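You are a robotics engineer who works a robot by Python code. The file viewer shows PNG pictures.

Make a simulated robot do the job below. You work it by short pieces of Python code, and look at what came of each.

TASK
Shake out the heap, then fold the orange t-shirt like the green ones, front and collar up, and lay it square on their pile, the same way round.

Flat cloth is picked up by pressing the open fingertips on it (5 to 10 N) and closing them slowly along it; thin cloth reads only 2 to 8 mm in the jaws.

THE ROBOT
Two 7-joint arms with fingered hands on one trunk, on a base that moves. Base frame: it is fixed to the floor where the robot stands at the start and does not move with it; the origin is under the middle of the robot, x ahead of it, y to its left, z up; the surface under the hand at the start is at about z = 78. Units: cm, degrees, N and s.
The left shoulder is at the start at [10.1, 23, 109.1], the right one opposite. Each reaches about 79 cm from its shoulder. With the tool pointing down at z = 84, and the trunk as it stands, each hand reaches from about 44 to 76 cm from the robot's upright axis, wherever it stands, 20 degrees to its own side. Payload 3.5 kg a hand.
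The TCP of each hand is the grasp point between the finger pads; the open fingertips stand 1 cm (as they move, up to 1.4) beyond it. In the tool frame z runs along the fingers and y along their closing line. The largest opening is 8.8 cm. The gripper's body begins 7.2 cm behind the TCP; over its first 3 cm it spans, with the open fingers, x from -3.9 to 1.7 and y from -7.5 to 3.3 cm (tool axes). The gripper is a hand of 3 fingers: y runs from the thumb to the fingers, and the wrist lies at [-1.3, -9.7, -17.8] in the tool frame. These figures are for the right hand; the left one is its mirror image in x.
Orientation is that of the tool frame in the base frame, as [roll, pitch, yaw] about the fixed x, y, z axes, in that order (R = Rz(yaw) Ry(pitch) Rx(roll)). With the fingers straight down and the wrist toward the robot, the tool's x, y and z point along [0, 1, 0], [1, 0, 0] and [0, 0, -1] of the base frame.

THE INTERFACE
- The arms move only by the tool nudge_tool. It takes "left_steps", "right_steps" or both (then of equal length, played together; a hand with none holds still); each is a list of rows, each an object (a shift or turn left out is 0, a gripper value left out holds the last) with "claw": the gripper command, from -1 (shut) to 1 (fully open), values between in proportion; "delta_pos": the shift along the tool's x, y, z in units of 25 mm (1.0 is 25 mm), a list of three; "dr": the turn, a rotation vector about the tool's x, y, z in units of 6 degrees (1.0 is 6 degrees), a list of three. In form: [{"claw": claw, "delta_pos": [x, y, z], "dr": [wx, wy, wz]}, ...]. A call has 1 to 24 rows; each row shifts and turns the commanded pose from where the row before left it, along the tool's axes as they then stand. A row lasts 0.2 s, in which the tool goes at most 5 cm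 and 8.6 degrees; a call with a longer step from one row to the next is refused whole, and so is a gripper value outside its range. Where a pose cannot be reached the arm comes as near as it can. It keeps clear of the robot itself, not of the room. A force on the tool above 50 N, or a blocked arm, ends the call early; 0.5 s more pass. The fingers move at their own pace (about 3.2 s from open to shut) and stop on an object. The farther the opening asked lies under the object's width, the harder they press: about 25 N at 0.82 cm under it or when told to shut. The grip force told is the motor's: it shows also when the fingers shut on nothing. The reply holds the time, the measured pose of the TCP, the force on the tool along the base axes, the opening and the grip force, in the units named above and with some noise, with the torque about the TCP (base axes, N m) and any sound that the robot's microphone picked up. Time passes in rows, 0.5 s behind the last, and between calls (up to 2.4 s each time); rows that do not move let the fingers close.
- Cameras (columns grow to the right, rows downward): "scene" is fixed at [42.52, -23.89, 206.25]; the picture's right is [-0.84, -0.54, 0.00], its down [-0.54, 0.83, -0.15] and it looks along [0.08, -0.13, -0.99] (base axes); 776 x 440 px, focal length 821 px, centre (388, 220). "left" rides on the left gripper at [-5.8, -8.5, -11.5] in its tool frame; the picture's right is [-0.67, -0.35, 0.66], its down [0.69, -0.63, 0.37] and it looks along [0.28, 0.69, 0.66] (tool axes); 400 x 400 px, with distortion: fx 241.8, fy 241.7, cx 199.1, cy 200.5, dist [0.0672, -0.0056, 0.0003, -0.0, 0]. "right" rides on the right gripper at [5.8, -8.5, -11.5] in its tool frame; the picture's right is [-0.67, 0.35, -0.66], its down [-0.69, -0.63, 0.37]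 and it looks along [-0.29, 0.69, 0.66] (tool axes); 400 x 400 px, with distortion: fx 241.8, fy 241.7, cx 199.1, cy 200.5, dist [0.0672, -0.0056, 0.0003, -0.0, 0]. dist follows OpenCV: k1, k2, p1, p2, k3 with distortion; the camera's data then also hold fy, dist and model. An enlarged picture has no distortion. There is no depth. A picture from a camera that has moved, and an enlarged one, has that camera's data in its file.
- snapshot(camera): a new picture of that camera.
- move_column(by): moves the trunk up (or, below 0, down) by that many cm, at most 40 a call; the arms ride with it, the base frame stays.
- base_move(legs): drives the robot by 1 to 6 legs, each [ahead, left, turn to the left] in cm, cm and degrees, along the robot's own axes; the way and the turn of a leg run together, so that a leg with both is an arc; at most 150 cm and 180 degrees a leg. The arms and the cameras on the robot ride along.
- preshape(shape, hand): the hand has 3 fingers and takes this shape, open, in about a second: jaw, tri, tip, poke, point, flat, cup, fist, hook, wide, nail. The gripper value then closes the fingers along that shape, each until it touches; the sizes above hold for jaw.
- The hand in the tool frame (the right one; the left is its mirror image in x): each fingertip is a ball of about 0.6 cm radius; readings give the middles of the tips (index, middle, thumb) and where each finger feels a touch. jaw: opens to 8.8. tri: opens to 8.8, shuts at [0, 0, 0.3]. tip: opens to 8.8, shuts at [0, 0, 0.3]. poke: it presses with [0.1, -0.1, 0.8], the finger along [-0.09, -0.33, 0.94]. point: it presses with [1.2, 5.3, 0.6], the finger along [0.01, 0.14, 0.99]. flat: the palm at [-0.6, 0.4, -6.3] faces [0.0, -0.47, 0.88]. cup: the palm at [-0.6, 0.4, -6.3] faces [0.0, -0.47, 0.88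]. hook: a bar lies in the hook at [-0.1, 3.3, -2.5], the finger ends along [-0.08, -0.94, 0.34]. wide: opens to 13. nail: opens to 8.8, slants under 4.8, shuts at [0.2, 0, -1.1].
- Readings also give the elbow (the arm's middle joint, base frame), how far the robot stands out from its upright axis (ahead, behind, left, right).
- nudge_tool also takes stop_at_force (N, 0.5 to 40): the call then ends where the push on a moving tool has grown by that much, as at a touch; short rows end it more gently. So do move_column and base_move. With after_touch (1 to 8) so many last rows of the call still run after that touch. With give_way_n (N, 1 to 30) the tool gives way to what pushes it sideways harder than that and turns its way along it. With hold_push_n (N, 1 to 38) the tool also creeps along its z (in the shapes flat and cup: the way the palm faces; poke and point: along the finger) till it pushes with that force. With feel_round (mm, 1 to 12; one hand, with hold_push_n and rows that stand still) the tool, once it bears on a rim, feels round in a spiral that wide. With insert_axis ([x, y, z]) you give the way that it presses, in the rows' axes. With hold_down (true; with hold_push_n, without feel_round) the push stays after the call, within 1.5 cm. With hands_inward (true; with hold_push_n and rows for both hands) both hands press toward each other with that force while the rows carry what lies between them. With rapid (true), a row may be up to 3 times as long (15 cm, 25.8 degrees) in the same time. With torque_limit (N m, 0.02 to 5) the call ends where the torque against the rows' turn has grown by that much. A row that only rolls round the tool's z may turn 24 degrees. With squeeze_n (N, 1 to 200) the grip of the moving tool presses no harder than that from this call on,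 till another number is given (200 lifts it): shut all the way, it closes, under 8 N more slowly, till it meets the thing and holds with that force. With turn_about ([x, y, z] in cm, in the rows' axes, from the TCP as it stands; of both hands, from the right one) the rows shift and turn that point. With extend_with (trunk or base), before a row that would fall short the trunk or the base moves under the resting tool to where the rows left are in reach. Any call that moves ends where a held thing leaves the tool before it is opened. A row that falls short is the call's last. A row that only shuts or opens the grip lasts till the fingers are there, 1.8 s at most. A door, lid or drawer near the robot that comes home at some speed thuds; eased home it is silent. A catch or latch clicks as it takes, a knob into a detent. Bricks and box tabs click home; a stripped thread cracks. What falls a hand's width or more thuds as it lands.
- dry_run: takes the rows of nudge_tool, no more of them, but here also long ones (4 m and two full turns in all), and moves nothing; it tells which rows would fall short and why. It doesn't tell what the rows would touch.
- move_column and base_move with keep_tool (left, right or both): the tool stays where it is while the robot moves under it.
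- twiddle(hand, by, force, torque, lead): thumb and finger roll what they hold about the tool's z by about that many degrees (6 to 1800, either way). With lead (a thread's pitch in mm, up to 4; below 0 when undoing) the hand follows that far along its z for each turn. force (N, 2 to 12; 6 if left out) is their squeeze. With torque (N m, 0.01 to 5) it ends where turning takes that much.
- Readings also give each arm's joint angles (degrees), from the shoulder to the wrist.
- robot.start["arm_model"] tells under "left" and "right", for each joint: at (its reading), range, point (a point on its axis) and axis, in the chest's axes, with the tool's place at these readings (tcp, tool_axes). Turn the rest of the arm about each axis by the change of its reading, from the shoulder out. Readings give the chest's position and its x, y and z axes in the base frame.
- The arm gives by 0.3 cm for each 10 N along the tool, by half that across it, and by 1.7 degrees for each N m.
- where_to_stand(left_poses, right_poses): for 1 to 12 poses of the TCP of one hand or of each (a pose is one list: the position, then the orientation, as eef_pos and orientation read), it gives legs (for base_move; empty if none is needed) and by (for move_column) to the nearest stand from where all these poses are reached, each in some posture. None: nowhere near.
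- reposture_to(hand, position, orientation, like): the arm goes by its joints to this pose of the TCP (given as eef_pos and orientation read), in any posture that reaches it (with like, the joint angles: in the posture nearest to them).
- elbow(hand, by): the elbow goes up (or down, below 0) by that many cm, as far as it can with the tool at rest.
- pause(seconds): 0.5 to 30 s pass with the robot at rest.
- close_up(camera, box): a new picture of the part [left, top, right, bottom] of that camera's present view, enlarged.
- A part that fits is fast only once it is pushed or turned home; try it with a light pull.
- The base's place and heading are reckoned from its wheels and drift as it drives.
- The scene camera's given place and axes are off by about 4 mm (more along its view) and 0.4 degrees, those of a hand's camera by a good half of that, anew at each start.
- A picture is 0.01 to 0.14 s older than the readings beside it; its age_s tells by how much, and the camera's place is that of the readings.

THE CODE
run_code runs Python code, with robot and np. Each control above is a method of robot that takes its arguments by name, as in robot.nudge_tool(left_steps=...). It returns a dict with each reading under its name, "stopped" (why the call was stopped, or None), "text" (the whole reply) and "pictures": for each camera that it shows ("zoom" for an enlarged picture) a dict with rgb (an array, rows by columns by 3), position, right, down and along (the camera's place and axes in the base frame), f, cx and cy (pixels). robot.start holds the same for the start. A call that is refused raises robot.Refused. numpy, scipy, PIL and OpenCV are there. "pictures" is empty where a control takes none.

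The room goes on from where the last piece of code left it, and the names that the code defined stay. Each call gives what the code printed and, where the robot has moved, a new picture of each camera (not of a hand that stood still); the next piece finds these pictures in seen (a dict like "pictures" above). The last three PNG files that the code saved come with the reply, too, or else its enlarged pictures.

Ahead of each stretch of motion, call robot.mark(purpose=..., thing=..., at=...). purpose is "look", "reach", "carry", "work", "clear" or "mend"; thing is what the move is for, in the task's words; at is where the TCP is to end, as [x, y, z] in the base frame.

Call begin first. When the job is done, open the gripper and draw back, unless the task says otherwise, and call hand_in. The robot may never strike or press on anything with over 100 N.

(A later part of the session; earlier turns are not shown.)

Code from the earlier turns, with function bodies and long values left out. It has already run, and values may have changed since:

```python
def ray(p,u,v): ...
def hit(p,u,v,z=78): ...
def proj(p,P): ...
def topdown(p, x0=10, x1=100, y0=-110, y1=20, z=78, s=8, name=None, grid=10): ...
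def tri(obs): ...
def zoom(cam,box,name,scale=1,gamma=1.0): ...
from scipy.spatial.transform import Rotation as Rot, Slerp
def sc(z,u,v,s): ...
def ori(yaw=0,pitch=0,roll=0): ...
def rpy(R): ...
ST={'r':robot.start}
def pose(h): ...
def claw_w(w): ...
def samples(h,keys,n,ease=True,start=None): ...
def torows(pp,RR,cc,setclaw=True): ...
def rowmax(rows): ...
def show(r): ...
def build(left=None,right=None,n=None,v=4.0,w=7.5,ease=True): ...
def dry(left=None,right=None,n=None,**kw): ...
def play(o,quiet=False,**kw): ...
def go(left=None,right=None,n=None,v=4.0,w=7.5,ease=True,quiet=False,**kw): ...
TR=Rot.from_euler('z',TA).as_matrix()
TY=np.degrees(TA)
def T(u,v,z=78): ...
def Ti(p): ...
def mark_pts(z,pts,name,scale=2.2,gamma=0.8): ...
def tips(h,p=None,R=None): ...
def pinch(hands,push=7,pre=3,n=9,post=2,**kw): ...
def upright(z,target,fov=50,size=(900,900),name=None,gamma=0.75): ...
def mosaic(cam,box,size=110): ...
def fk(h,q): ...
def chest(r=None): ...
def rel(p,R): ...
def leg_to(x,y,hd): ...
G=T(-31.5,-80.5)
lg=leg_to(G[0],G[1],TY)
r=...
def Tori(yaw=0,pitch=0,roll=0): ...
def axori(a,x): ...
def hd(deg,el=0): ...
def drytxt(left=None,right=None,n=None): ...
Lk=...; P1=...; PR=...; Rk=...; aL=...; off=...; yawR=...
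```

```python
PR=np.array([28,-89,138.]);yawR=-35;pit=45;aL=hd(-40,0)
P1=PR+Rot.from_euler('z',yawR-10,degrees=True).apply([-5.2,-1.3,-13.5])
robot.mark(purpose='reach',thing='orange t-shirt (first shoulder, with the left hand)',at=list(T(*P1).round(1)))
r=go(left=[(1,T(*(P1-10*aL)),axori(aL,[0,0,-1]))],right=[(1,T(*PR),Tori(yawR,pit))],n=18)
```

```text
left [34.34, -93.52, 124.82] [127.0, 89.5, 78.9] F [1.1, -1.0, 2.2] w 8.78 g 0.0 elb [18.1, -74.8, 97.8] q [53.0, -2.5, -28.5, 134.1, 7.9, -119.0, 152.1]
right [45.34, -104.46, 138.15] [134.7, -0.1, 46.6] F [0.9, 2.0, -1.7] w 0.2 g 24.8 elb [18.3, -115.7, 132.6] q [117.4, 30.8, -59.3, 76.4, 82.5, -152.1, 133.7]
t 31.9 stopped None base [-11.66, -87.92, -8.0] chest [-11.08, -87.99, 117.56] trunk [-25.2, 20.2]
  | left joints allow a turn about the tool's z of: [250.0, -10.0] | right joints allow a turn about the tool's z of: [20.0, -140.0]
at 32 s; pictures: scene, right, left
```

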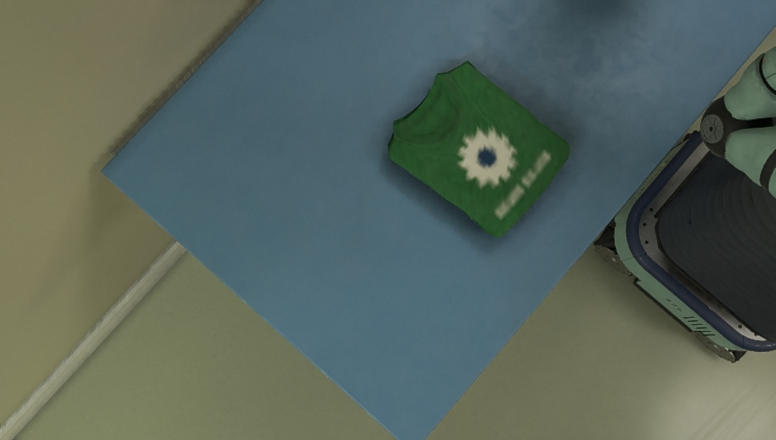

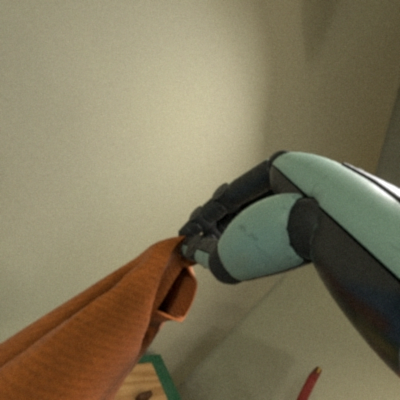

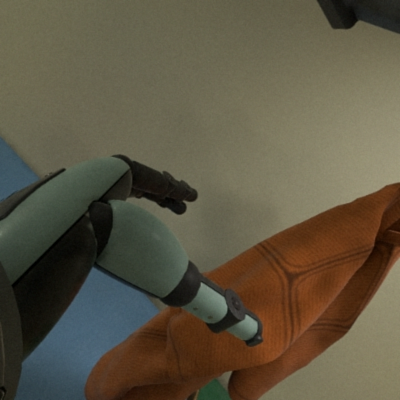

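```python
ML=mosaic('left',[130,170,400,400],130)
UL2=upright(ML,T(*P1),fov=80,size=(900,1100),name='z1.png',gamma=0.65)
MR=mosaic('right',[0,210,230,400],130)
U3=upright(MR,T(*(PR+[-1,0,-7])),fov=70,size=(900,900),name='z2.png',gamma=0.6)
```

```text
at 34 s; pictures: z1.png, z2.png
```

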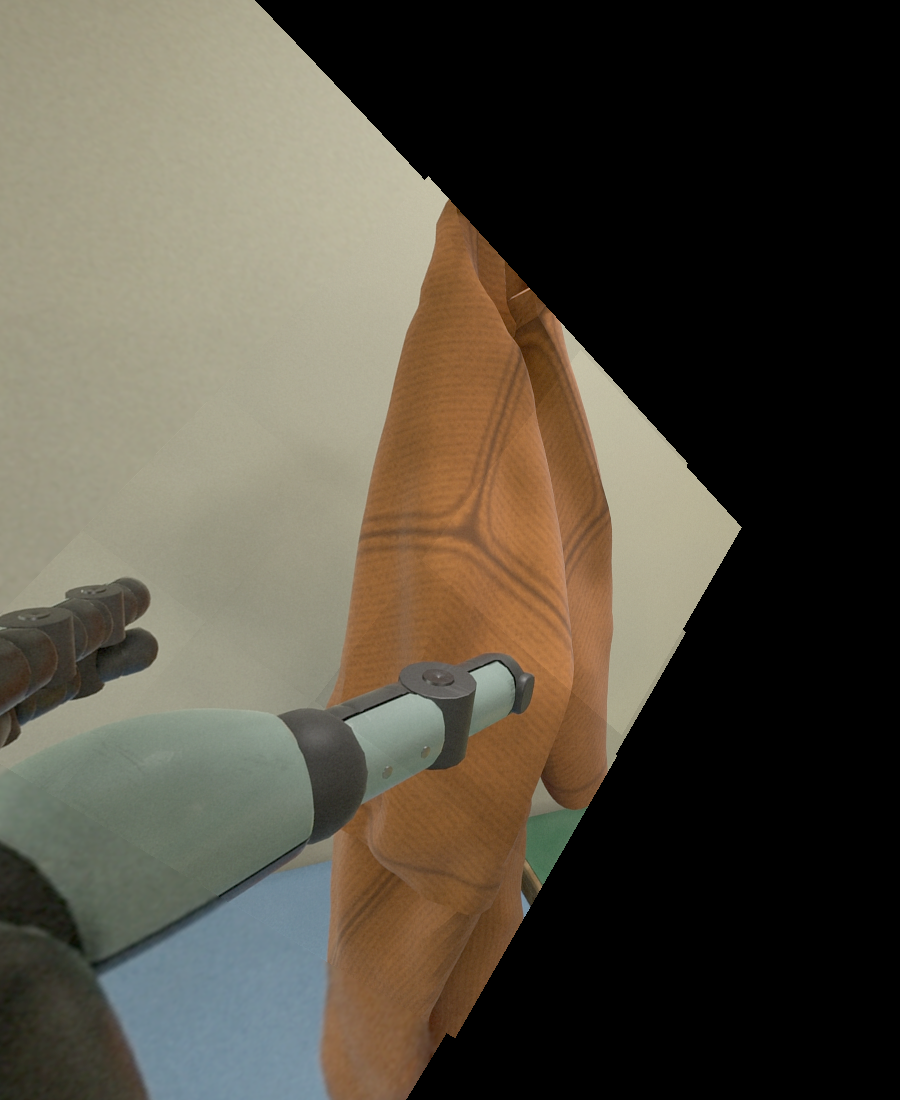

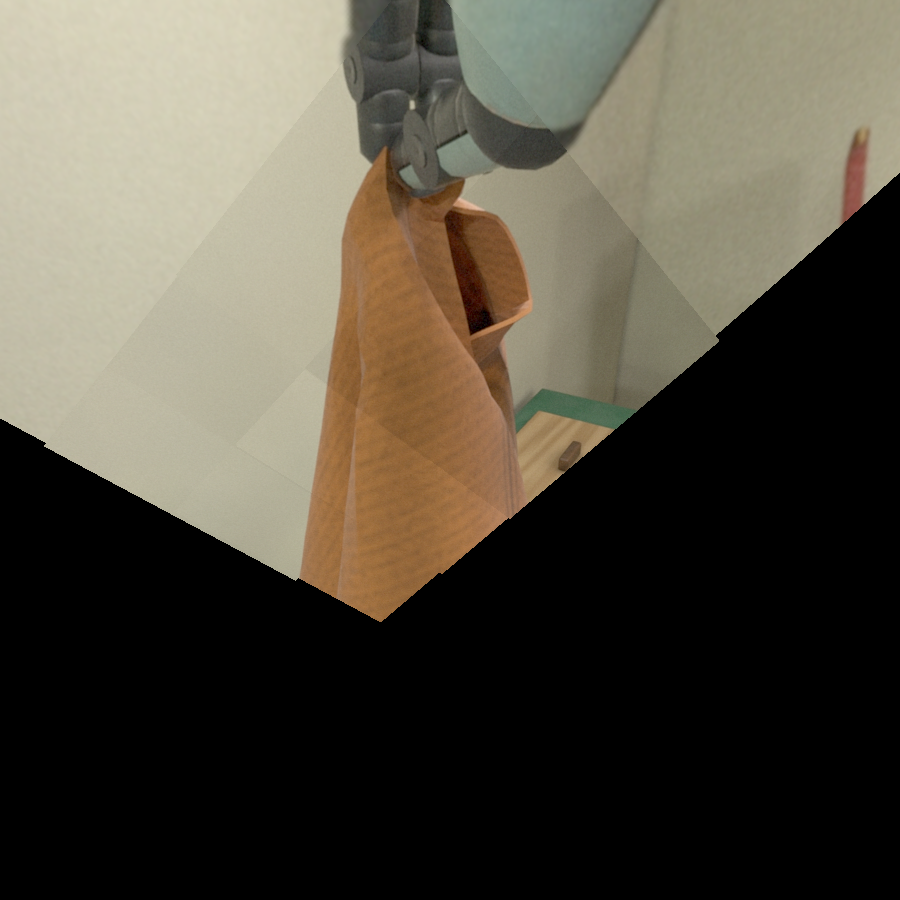

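```python
def rayplane(p,uv,q,a,b):
    n=np.cross(ray(q,*a),ray(q,*b));d=ray(p,*uv);o=np.array(p['position'])
    return o+d*((np.array(q['position'])-o)@n)/(d@n)
for uv in [(517,365),(500,420),(485,480),(476,535)]:
    X=rayplane(UL2,uv,U3,(503,430),(513,515));print(uv,Ti(X).round(1),proj(U3,X).round(0),np.linalg.norm(X-pose('right')[0]).round(1))
print(Ti(pose('right')[0]),Ti(pose('left')[0]))
s2=robot.snapshot(camera='left')['pictures']['left']
for t in (19,21,23,25,27,29):
    o=UL2['position'];print(t,[Ti(o+ray(UL2,*uv)/np.linalg.norm(ray(UL2,*uv))*t).round(1) for uv in [(360,535),(476,535),(570,635),(608,512)]])
```

```text
(517, 365) [ 25.7 -89.8 131.1] [505. 447.] 7.5
(500, 420) [ 24.8 -88.7 129.1] [516. 538.] 9.6
(485, 480) [ 24.  -87.8 126.9] [526. 628.] 12.0
(476, 535) [ 23.3 -87.2 125. ] [535. 699.] 14.0
[ 27.94873747 -88.97817302 138.15      ] [ 15.49760707 -79.72328502 124.82      ]
19 [array([ 19.6, -82.2, 126.2]), array([ 18.7, -85.5, 126.2]), array([ 16.7, -87.6, 123.6]), array([ 17.1, -88.9, 127. ])]
21 [array([ 21.5, -82.6, 125.8]), array([ 20.5, -86.1, 125.7]), array([ 18.3, -88.5, 122.8]), array([ 18.8, -89.9, 126.6])]
23 [array([ 23.4, -82.9, 125.3]), array([ 22.3, -86.8, 125.3]), array([ 20. , -89.4, 122.1]), array([ 20.5, -90.9, 126.2])]
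25 [array([ 25.3, -83.3, 124.9]), array([ 24.1, -87.5, 124.8]), array([ 21.6, -90.3, 121.3]), array([ 22.1, -92. , 125.8])]
27 [array([ 27.2, -83.6, 124.4]), array([ 25.9, -88.2, 124.3]), array([ 23.2, -91.3, 120.6]), array([ 23.8, -93. , 125.4])]
29 [array([ 29.1, -84. , 123.9]), array([ 27.8, -88.9, 123.9]), array([ 24.8, -92.2, 119.9]), array([ 25.5, -94.1, 125. ])]
at 34 s; pictures: none, as the robot has not moved
```

```python
a2=hd(-27);G1=np.array([25.9,-88.1,124.2])
Lk=[(0.55,T(*(G1-6*a2)),axori(a2,[0,0,-1])),(1,T(*G1),None)]
t=drytxt(left=Lk)
if 'every row' in t:
    r=go(left=Lk,n=9)
    ML=mosaic('left',[100,130,400,400],170)
    UL3=upright(ML,T(*G1),fov=80,size=(900,900),name='z1.png',gamma=0.65)
```

```text
5 every row is in reach
left [43.52, -103.35, 124.18] [-91.8, 89.8, -127.1] F [-0.3, 1.2, 2.2] w 8.78 g 0.2 elb [21.0, -79.1, 104.5] q [69.2, -5.4, -33.3, 95.5, -4.6, -111.9, 172.3]
right [45.31, -104.59, 138.14] [134.7, -0.1, 46.6] F [-1.9, 1.6, -2.2] w 0.2 g 25.2 elb [18.3, -115.8, 132.6] q [117.4, 31.0, -59.2, 76.6, 82.8, -152.4, 133.9]
t 36.3 stopped None base [-11.66, -87.92, -8.0] chest [-11.04, -88.04, 117.55] trunk [-25.2, 20.2]
  | left joints allow a turn about the tool's z of: [250.0, -10.0]
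at 38 s; pictures: scene, left, z1.png
```

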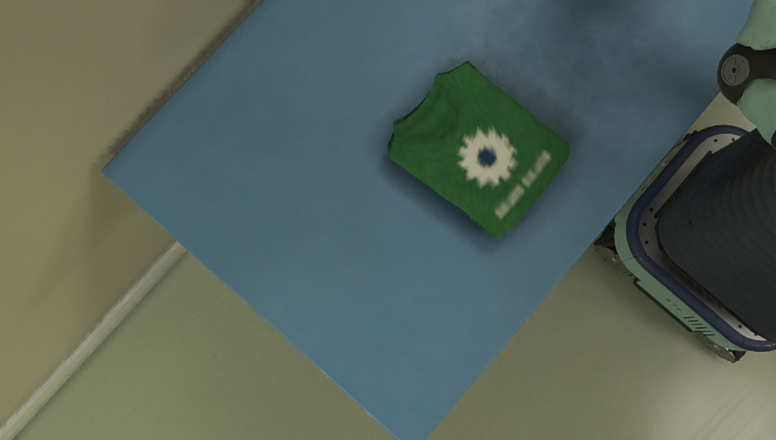

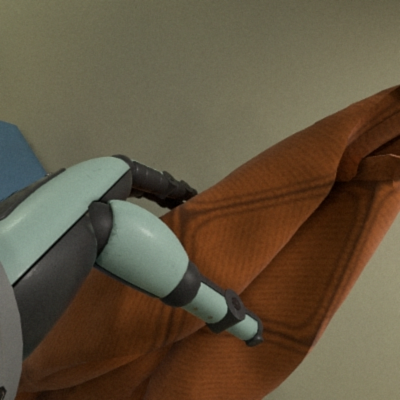

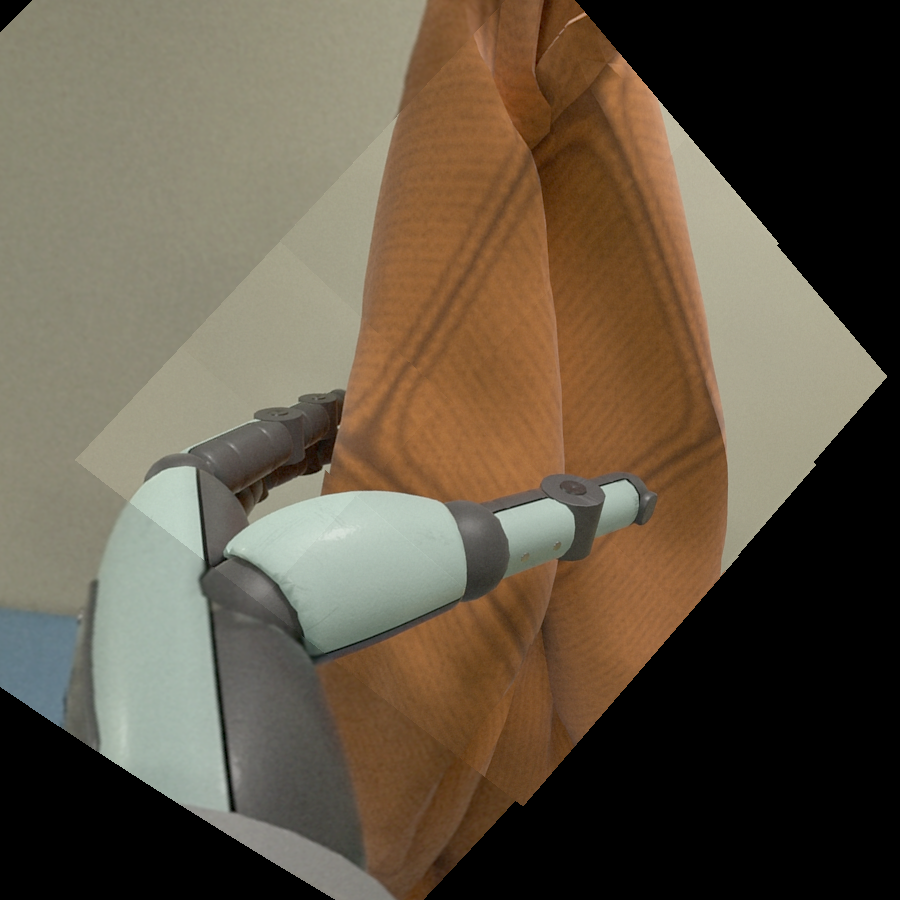

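```python
for nm,a,b in [('j1',(476,535),(368,450)),('j2',(608,512),(718,430))]:
    X,e=tri([(UL2,*a),(UL3,*b)]);print(nm,Ti(X).round(1),e)
r=play({'left':[{'claw':0.0},{'claw':-1},{'claw':-1}]})
print(r['left_fingertips'])
ML=mosaic('left',[100,130,400,400],170)
UL4=upright(ML,T(*G1),fov=80,size=(900,900),name='z1.png',gamma=0.65)
```

```text
j1 [ 22.5 -86.9 125.4] [array([-1.2, -3.7]), array([1.1, 6.1])]
j2 [ 28.4 -95.9 124.3] [array([-0.1, -0.2]), array([0.1, 0.3])]
left [43.5, -103.33, 124.18] [-90.8, 89.8, -126.2] F [-0.2, 1.2, 2.2] w 1.48 g 24.7 elb [21.0, -79.1, 104.5] q [69.2, -5.4, -33.3, 95.5, -4.6, -111.9, 172.3]
right [45.32, -104.58, 138.14] [134.7, -0.1, 46.6] F [-1.9, 1.5, -2.4] w 0.2 g 24.8 elb [18.3, -115.8, 132.6] q [117.4, 31.0, -59.2, 76.6, 82.8, -152.4, 133.9]
t 40.4 stopped None base [-11.66, -87.92, -8.0] chest [-11.04, -88.03, 117.55] trunk [-25.2, 20.2]
  | left joints allow a turn about the tool's z of: [250.0, -10.0]
[[-0.41, 1.14, 0.21], [0.99, 1.01, 0.13], [-0.2, -0.24, -0.22]]
at 43 s; pictures: scene, left, z1.png
```

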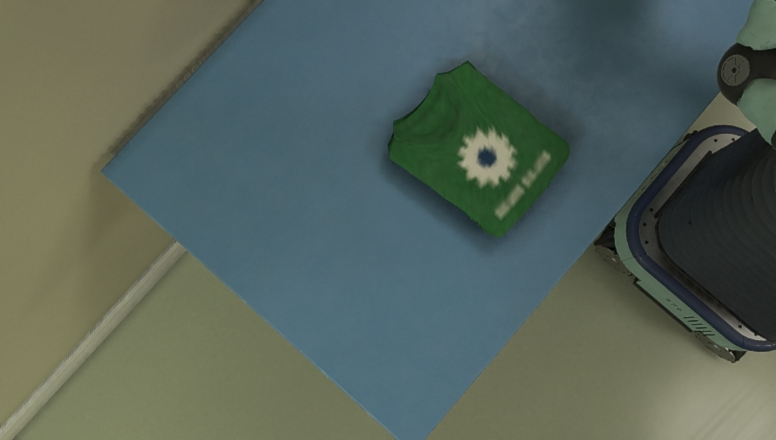

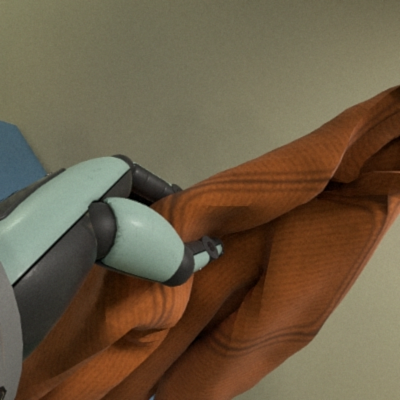

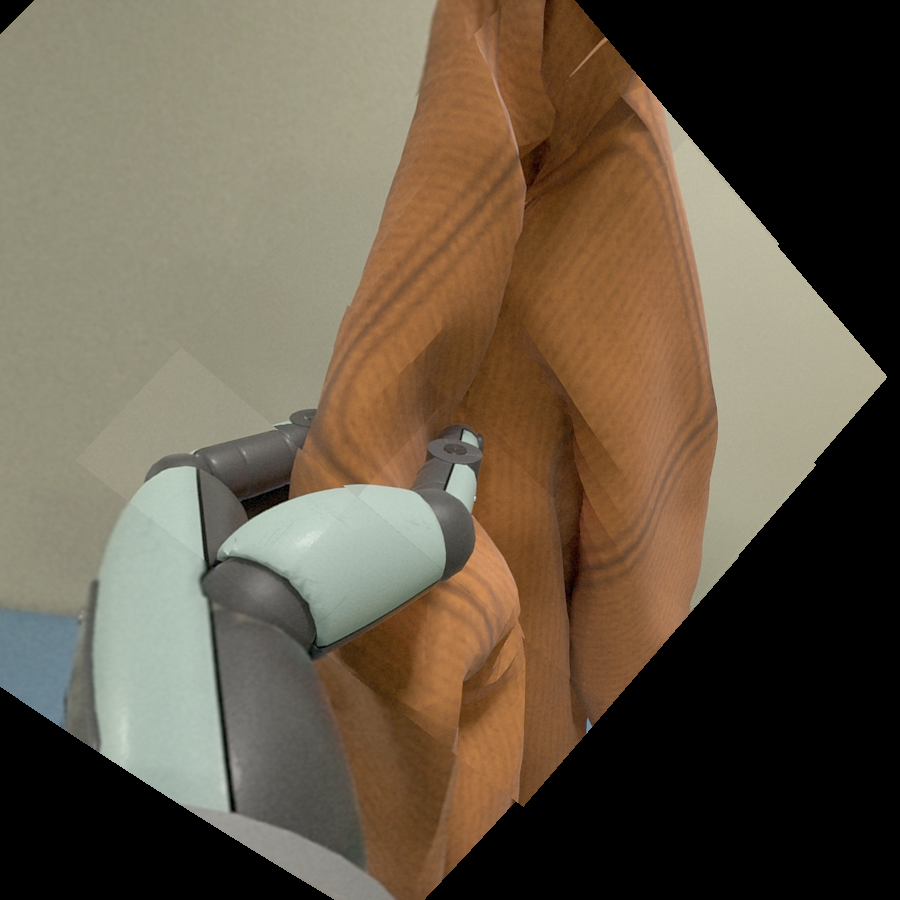

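```python
def spheres(h,p,R):
    s=1 if h=='right' else -1
    pts=[([0,0,-1],2.0),([0,0,-5],4),([-1*s,-2.5,-9],4.5),([-1.2*s,-6,-13],4.5),([-1.3*s,-9.7,-17.8],5.5),([5.8*s,-8.5,-11.5],2.8),([5*s,-9,-14],2.5)]
    return [(p+R@np.array(x),r) for x,r in pts]
def clearance(left,right,n=30):
    A=samples('left',left or [(1,None)],n);B=samples('right',right or [(1,None)],n);out=[]
    for i in range(n+1):
        out.append(min(np.linalg.norm(a-b)-ra-rb for a,ra in spheres('left',A[0][i],A[1][i]) for b,rb in spheres('right',B[0][i],B[1][i])))
    return np.round(out,1)
PL=np.array([27,-78,139.]);aR=hd(42)
P2=PL+[-1,-6,-27]
Rk=[(0.12,T(28,-90.5,137.5),Tori(-32,45),-0.1),(0.5,T(23,-101,131),Tori(15,55,20),1),(1,T(*(P2-14*aR)),axori(aR,[0,0,1]),1)]
Lk=[(0.25,None,None),(1,T(*PL),Tori(-20,50))]
print(clearance(Lk,Rk));drytxt(left=Lk,right=Rk)
```

```text
[ 8.6  8.5  8.2  7.8  7.3  6.2  4.9  3.9  3.4  2.2  1.3  1.6  3.   4.9
  6.9  8.9  9.1  9.4  9.9 10.4 11.1 11.9 12.8 13.9 15.2 16.5 18.  19.7
 21.5 22.9 23.6]
25 right hand would fall short: row 22 (row 22: the arm would meet the robot's body; short by 0.9 cm and 2.0 degrees; another posture of the arm reaches the last pose; with extend_with the robot looks for a place from which the rows are in reach)
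at 43 s; pictures: scene
```

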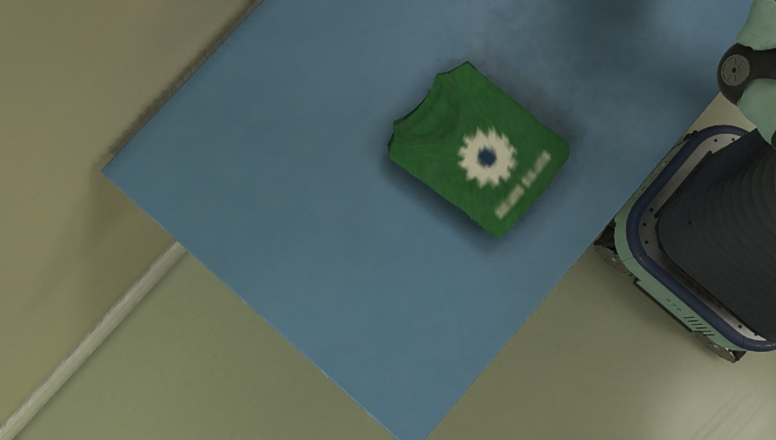

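```python
PL=np.array([30,-79,142.]);aR=hd(52,-15)
P2=PL+[-1,-6,-27]
Rk=[(0.12,T(28,-90.5,137.5),Tori(-32,45),-0.1),(0.5,T(24,-102,132),Tori(18,52,20),1),(1,T(*(P2-14*aR)),axori(aR,[0,0,1]),1)]
Lk=[(0.28,None,None),(1,T(*PL),Tori(-20,50))]
print(clearance(Lk,Rk));t=drytxt(left=Lk,right=Rk)
```

```text
[ 8.6  8.5  8.2  7.8  7.3  6.2  5.   4.2  3.9  2.5  2.2  3.   4.6  6.6
  8.5 10.4 10.4 10.5 10.6 10.9 11.3 11.8 12.3 13.  13.8 14.7 15.7 16.8
 18.  19.  19.5]
26 every row is in reach
at 43 s; pictures: scene
```

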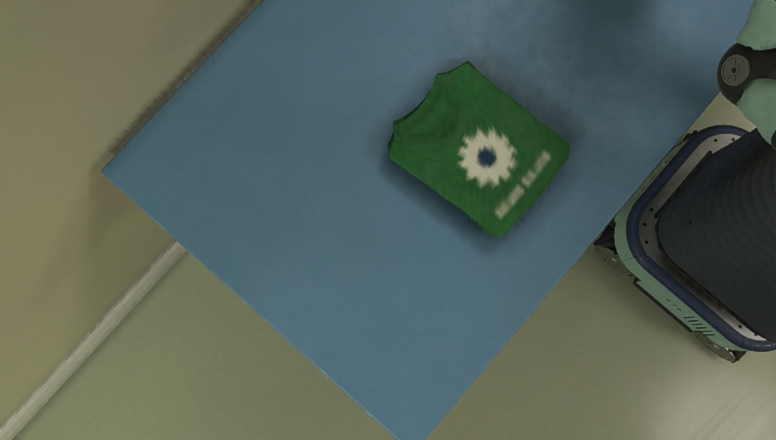

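```python
o=build(Lk,Rk,24);print(rowmax(o['left']),rowmax(o['right']))
for x in o['right']: x['claw']=1.0
robot.mark(purpose='reach',thing='orange t-shirt (second shoulder, with the right hand)',at=list(T(*P2).round(1)))
r=play(o)
```

```text
(np.float64(2.068033622187995), np.float64(5.929383300141761)) (np.float64(2.077056480936424), np.float64(7.894311179577354))
left [48.74, -94.87, 142.06] [130.0, 0.2, 62.1] F [2.3, 2.9, 1.1] w 0.43 g 25.1 elb [26.7, -62.3, 128.4] q [104.2, 41.4, -39.5, 86.7, 60.6, -78.3, 69.2]
right [37.24, -110.01, 118.65] [-178.8, -75.0, 42.7] F [0.4, -0.2, -1.2] w 8.27 g 0.0 elb [5.4, -136.7, 108.0] q [47.3, 57.6, -20.1, 135.8, 50.6, -86.4, 159.0]
t 48.9 stopped None base [-11.66, -87.92, -8.0] chest [-11.11, -88.05, 117.69] trunk [-25.2, 20.2]
  | left joints allow a turn about the tool's z of: [90.0, -100.0] | right joints allow a turn about the tool's z of: [20.0, -340.0]
at 49 s; pictures: scene, right, left
```

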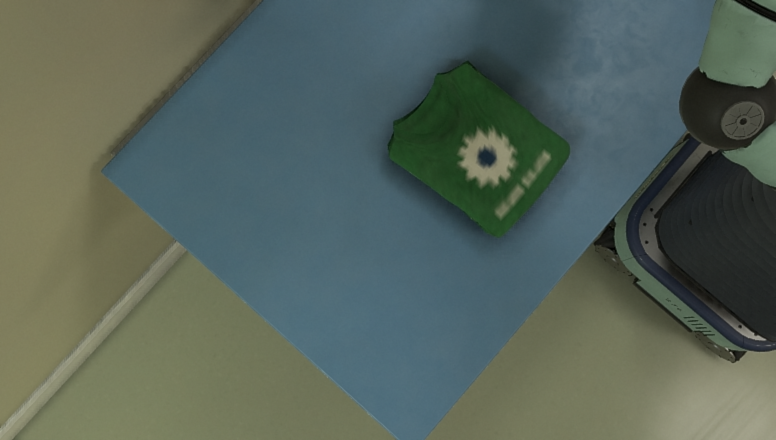

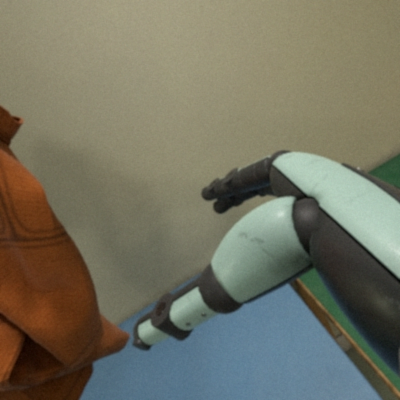

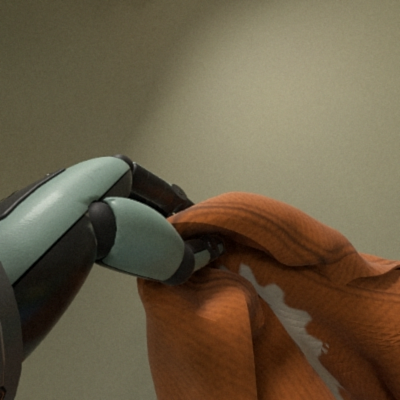

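```python
MR=mosaic('right',[0,70,190,400],150)
UR=upright(MR,T(*(P2+[0,3,2])),fov=85,size=(900,1100),name='z1.png',gamma=0.65)
ML=mosaic('left',[110,170,400,400],170)
UL5=upright(ML,T(*(PL+[0,-3,-5])),fov=85,size=(900,900),name='z2.png',gamma=0.65)
print(Ti(UR['position']))
```

```text
[  8.05774071 -97.95429401 127.27      ]
at 51 s; pictures: z1.png, z2.png
```

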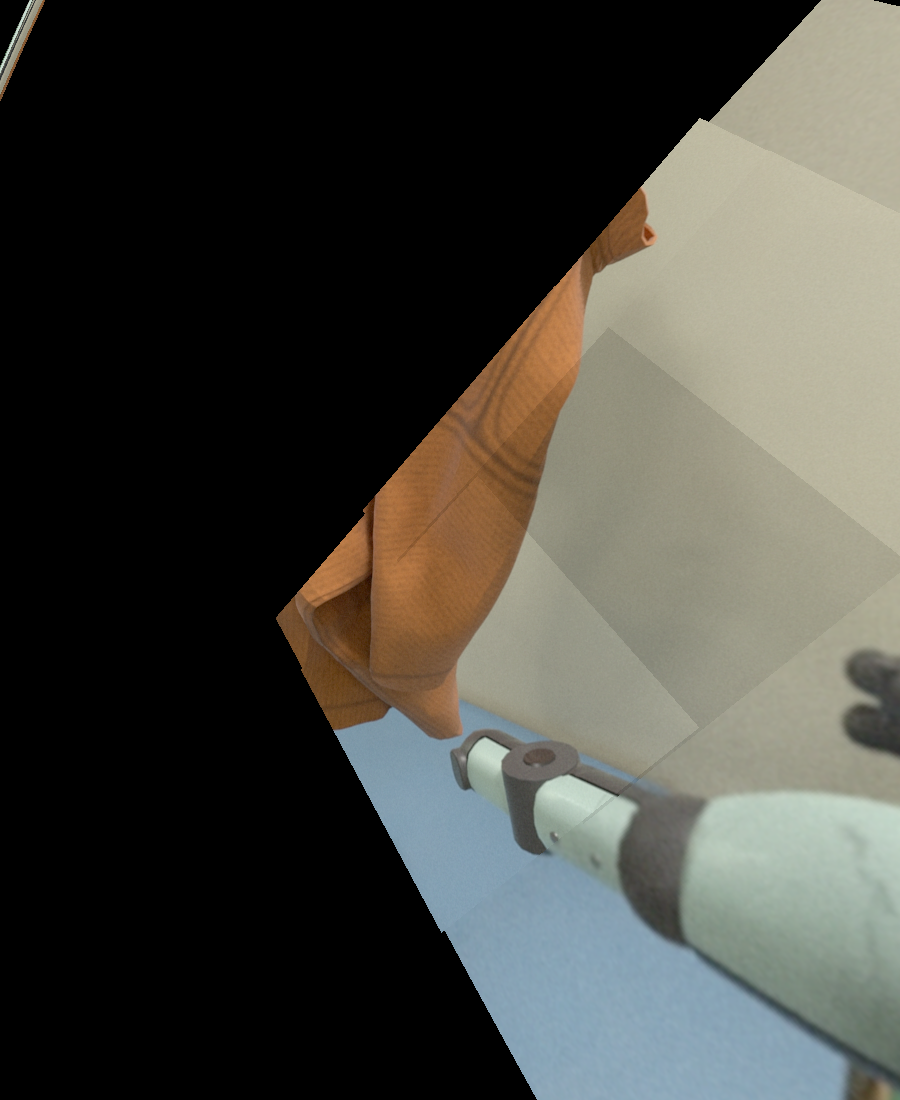

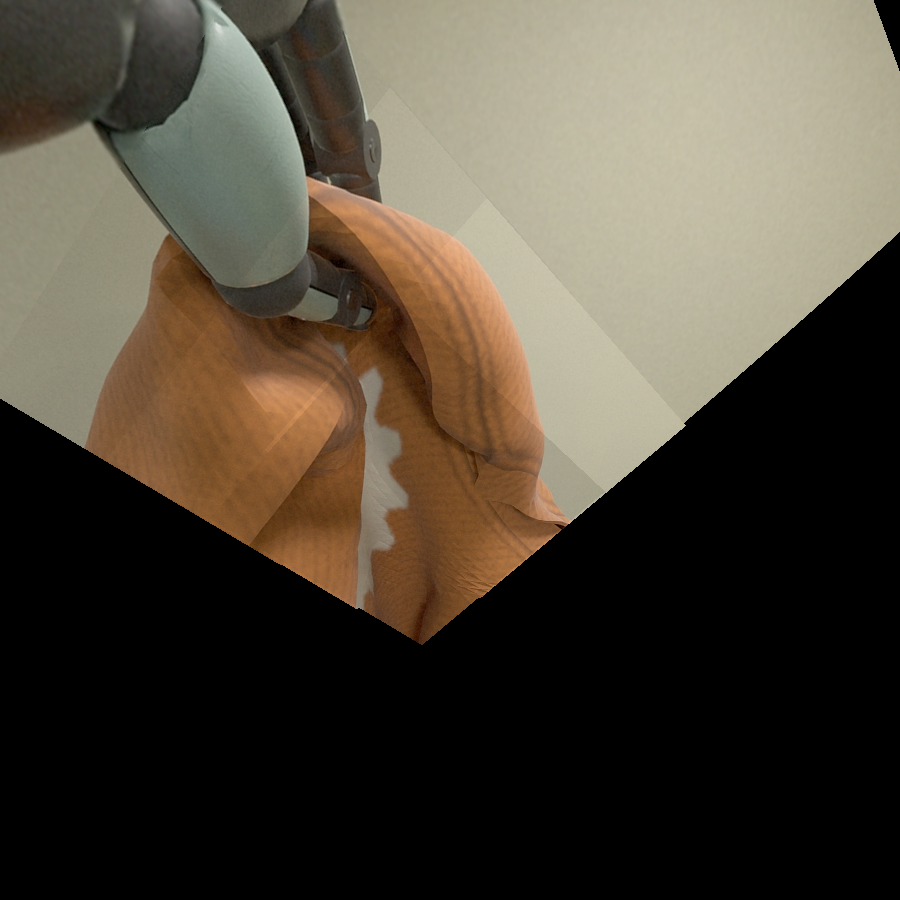

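```python
def alongray(p,uvs,ts):
    o=np.array(p['position'])
    for t in ts: print(t,[Ti(o+ray(p,*uv)/np.linalg.norm(ray(p,*uv))*t).round(1).tolist() for uv in uvs])
alongray(UR,[(477,437),(540,490),(590,262),(652,238),(410,680)],(22,24,26,28,30))
print(Ti(pose('right')[0]))
alongray(UL5,[(488,455),(565,522)],(15,17,19,21))
```

```text
22 [[25.8, -85.6, 123.2], [26.7, -87.8, 121.4], [27.9, -88.5, 128.9], [28.5, -90.3, 129.5], [21.7, -85.7, 115.1]]
24 [[27.4, -84.5, 122.8], [28.4, -86.9, 120.9], [29.7, -87.7, 129.0], [30.4, -89.6, 129.7], [23.0, -84.6, 114.0]]
26 [[29.1, -83.4, 122.5], [30.1, -86.0, 120.4], [31.5, -86.8, 129.2], [32.3, -88.9, 129.9], [24.2, -83.5, 112.9]]
28 [[30.7, -82.3, 122.1], [31.8, -85.1, 119.8], [33.3, -86.0, 129.3], [34.1, -88.2, 130.1], [25.5, -82.4, 111.8]]
30 [[32.3, -81.2, 121.7], [33.5, -84.2, 119.3], [35.1, -85.1, 129.5], [36.0, -87.5, 130.4], [26.7, -81.3, 110.7]]
[ 20.7254618  -95.62924727 118.65      ]
15 [[28.3, -82.9, 137.4], [26.8, -84.9, 135.7]]
17 [[30.1, -83.3, 136.7], [28.4, -85.6, 134.8]]
19 [[31.9, -83.8, 136.0], [30.0, -86.3, 133.9]]
21 [[33.7, -84.2, 135.3], [31.7, -87.1, 132.9]]
at 51 s; pictures: none, as the robot has not moved
```

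```python
aR=hd(52,-10);J2=np.array([27.5,-84.5,122.8])
Rk=[(1,T(*(J2-6*aR)),axori(aR,[0,0,1]),1)]
print(clearance(None,Rk,6));t=drytxt(right=Rk)
if 'every row' in t:
    r=go(right=Rk,n=6)
    MR=mosaic('right',[0,70,260,400],170)
    UR2=upright(MR,T(*J2),fov=85,size=(900,1100),name='z1.png',gamma=0.65)
```

```text
[19.4 18.6 17.1 15.5 13.9 12.4 11.7]
3 every row is in reach
left [48.78, -94.78, 142.0] [130.0, 0.3, 62.0] F [0.3, 3.1, 0.8] w 0.43 g 24.9 elb [26.7, -62.3, 128.3] q [104.3, 41.5, -39.5, 86.8, 60.7, -78.3, 69.2]
right [41.22, -103.95, 123.85] [178.3, -79.9, 45.5] F [0.6, 0.0, -0.9] w 8.27 g 0.0 elb [13.6, -127.2, 104.9] q [57.6, 34.3, -18.5, 126.5, 45.8, -98.6, 153.2]
t 52.3 stopped None base [-11.66, -87.92, -8.0] chest [-11.06, -87.99, 117.63] trunk [-25.2, 20.2]
  | right joints allow a turn about the tool's z of: [40.0, -340.0]
at 53 s; pictures: scene, right, z1.png
```

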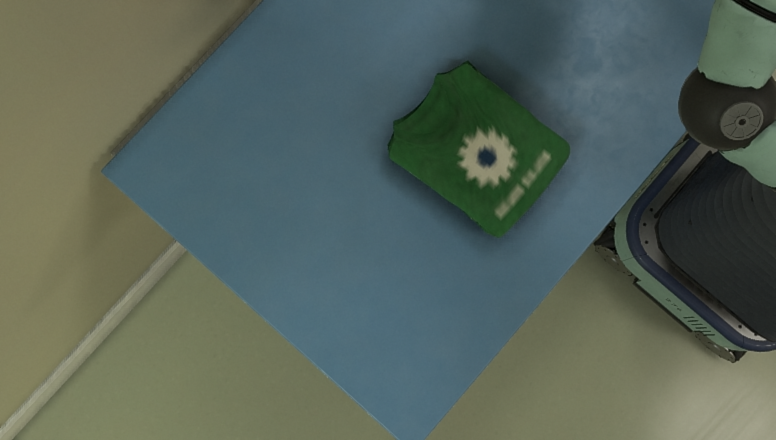

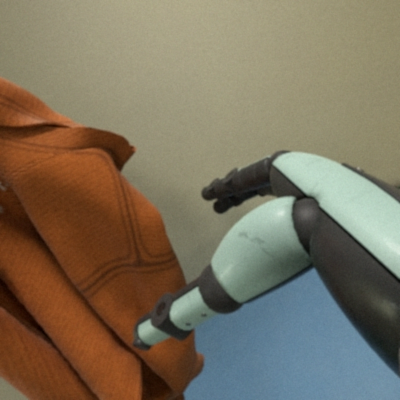

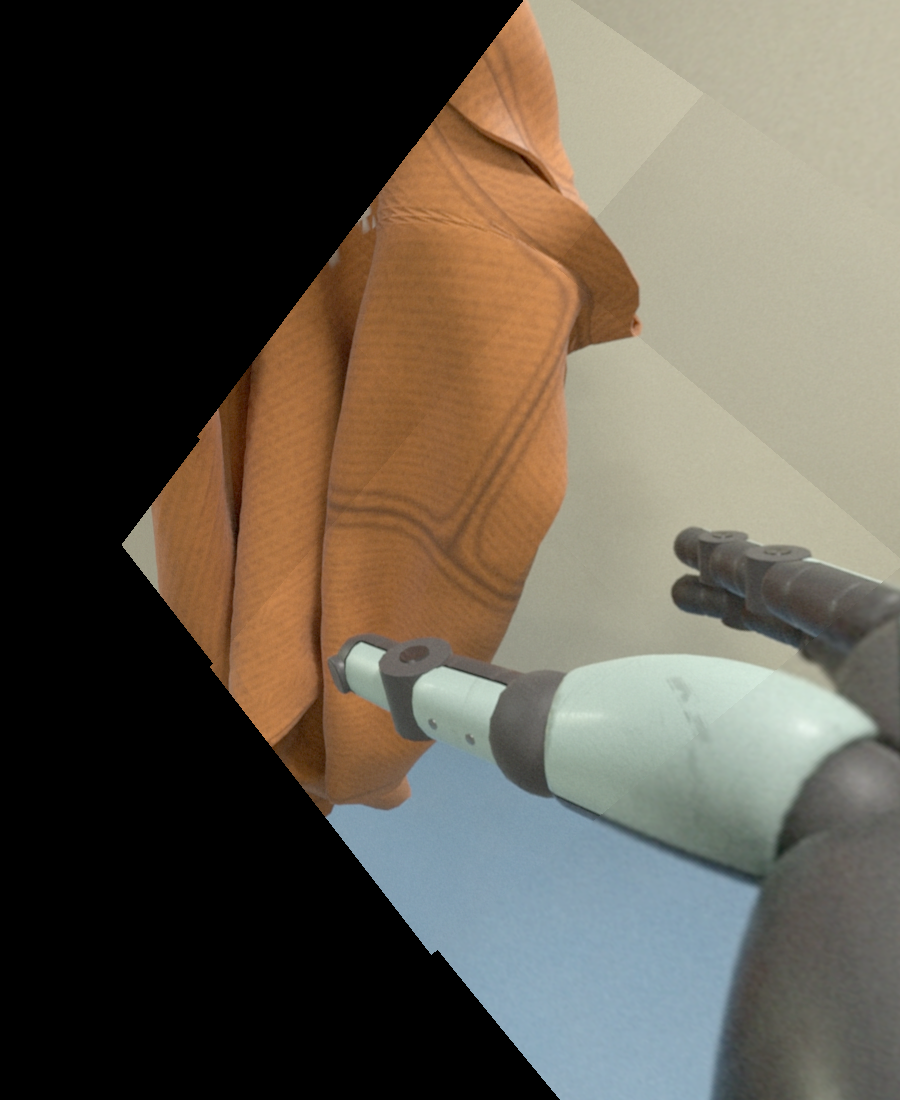

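```python
for nm,a,b in [('j2',(477,437),(450,550)),('collar tip',(652,240),(638,332)),('seam right',(537,482),(522,597))]:
    X,e=tri([(UR,*a),(UR2,*b)]);print(nm,Ti(X).round(1),e,np.linalg.norm(X-UR2['position']).round(1))
alongray(UR2,[(450,550),(328,510),(522,597),(585,290)],(19,21,23,25))
print(Ti(pose('right')[0]),Ti(UR2['position']))
z=robot.snapshot(camera='right')['pictures']['right']
print(np.abs(z['rgb'].astype(int)-seen['right']['rgb'].astype(int))[:,:200].mean())
```

```text
j2 [ 27.4 -84.5 122.8] [array([-0.,  0.]), array([ 0., -0.])] 20.2
collar tip [ 30.9 -89.3 129.7] [array([-1. ,  1.2]), array([ 1.1, -1.2])] 20.5
seam right [ 28.  -87.  121.3] [array([-0.2,  0.1]), array([ 0.2, -0.2])] 20.7
19 [[26.4, -85.0, 123.4], [25.0, -81.5, 124.7], [26.6, -87.4, 122.1], [29.3, -87.9, 130.9]]
21 [[28.0, -84.3, 122.5], [26.5, -80.4, 124.0], [28.2, -86.9, 121.1], [31.2, -87.5, 130.8]]
23 [[29.7, -83.5, 121.7], [28.0, -79.3, 123.2], [29.9, -86.4, 120.1], [33.2, -87.1, 130.7]]
25 [[31.4, -82.8, 120.8], [29.5, -78.2, 122.5], [31.6, -85.9, 119.2], [35.1, -86.7, 130.7]]
[ 23.79814781 -89.06246718 123.85      ] [ 10.69572373 -91.94539681 131.51      ]
2.276266666666667
at 53 s; pictures: none, as the robot has not moved
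```

```python
aR=hd(38,-8);J2=np.array([27.4,-84.5,122.6]);G2=J2+1.3*aR+[0.1,-0.15,0]
Rk=[(1,T(*G2),axori(aR,[0,0,1]),1)]
t=drytxt(right=Rk)
if 'every row' in t:
    o=build(right=Rk,n=6);o['right']+=[{'claw':0.0},{'claw':-1},{'claw':-1}]
    r=play(o);print(r['right_fingertips'])
    MR=mosaic('right',[0,70,260,400],170)
    UR3=upright(MR,T(*J2),fov=85,size=(900,1100),name='z1.png',gamma=0.65)
```

```text
2 every row is in reach
left [48.8, -94.72, 142.03] [130.0, 0.3, 62.0] F [-0.4, 1.4, -0.9] w 0.43 g 25.1 elb [26.7, -62.3, 128.3] q [104.3, 41.5, -39.5, 86.7, 60.7, -78.4, 69.2]
right [46.6, -99.53, 122.48] [178.6, -82.2, 31.1] F [0.7, 0.3, -1.0] w 0.0 g 24.9 elb [16.2, -115.6, 101.9] q [60.0, 11.3, -22.2, 112.1, 16.5, -102.7, 152.3]
t 58.4 stopped None base [-11.66, -87.92, -8.0] chest [-11.03, -87.95, 117.62] trunk [-25.2, 20.2]
  | right joints allow a turn about the tool's z of: [40.0, -260.0]
[[0.59, 0.11, 0.32], [-0.87, 0.15, 0.46], [0.05, -0.64, 0.3]]
at 59 s; pictures: scene, right, z1.png
```

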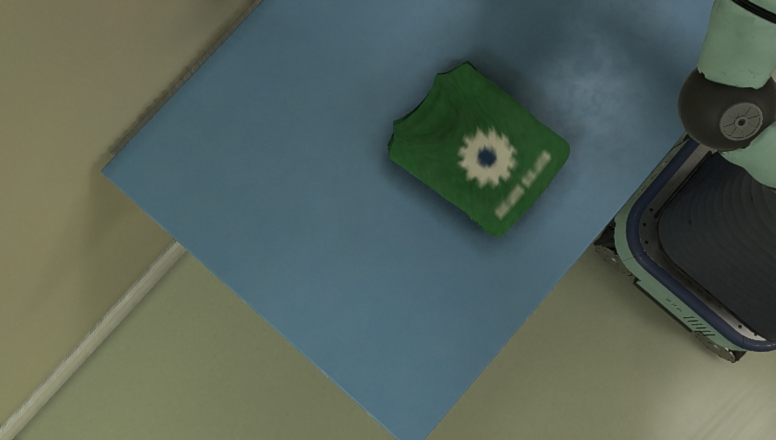

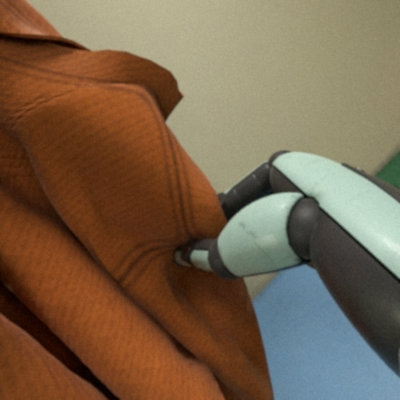

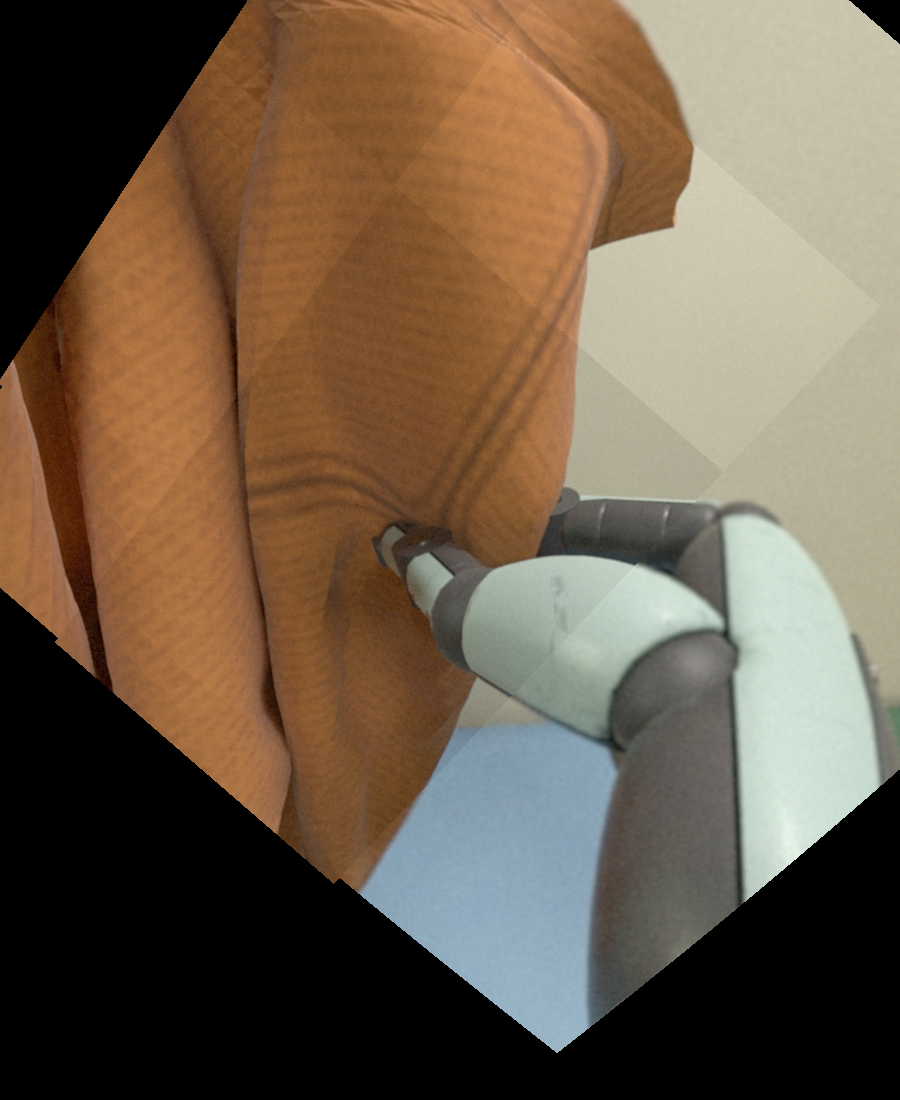

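```python
Lk=[(0.5,T(29,-73,139),Tori(-20,42)),(1,T(28,-69.5,134),Tori(-18,35))]
Rk=[(0.5,T(28.5,-89,127.5),None if False else Rot.from_rotvec(0.5*Rot.from_matrix(Tori(18,35)@pose('right')[1].T).as_rotvec()).as_matrix()@pose('right')[1]),(1,T(28,-91,135),Tori(18,35))]
A=samples('left',Lk,12);B=samples('right',Rk,12);print(np.linalg.norm(A[0]-B[0],axis=1).round(1))
print(clearance(Lk,Rk,12));t=drytxt(left=Lk,right=Rk)
if 'every row' in t:
    robot.mark(purpose='work',thing='orange t-shirt (spread it by the shoulders)',at=list(T(28,-91,135).round(1)))
    r=go(left=Lk,right=Rk,n=14)
    ML=mosaic('left',[110,150,400,400],170)
    UL5=upright(ML,T(28,-77,128),fov=90,size=(900,900),name='z1.png',gamma=0.65)
    MR=mosaic('right',[0,150,290,400],170)
    UR5=upright(MR,T(28,-84,128),fov=90,size=(900,900),name='z2.png',gamma=0.65)
```

```text
[20.3 20.1 19.9 19.7 19.6 19.7 19.7 19.8 20.  20.4 20.8 21.3 21.5]
[ 8.3  8.3  8.5  9.   9.5 10.1 10.6 11.  11.5 12.  12.6 13.  13.3]
14 every row is in reach
left [48.16, -85.18, 134.0] [144.9, -0.2, 63.5] F [-1.2, 1.4, 0.2] w 0.43 g 24.6 elb [25.1, -54.1, 125.9] q [95.1, 55.9, -37.4, 98.0, 80.5, -87.1, 68.0]
right [45.21, -106.53, 134.94] [145.2, -0.2, 99.7] F [1.5, 1.4, -1.3] w 0.0 g 25.1 elb [17.2, -127.1, 122.8] q [91.0, 44.4, -23.7, 95.3, 77.5, -100.6, 66.0]
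t 61.7 stopped None base [-11.66, -87.92, -8.0] chest [-11.04, -87.96, 117.63] trunk [-25.2, 20.2]
  | left joints allow a turn about the tool's z of: [110.0, -80.0] | right joints allow a turn about the tool's z of: [70.0, -110.0]
at 64 s; pictures: scene, right, left, z1.png, z2.png
```

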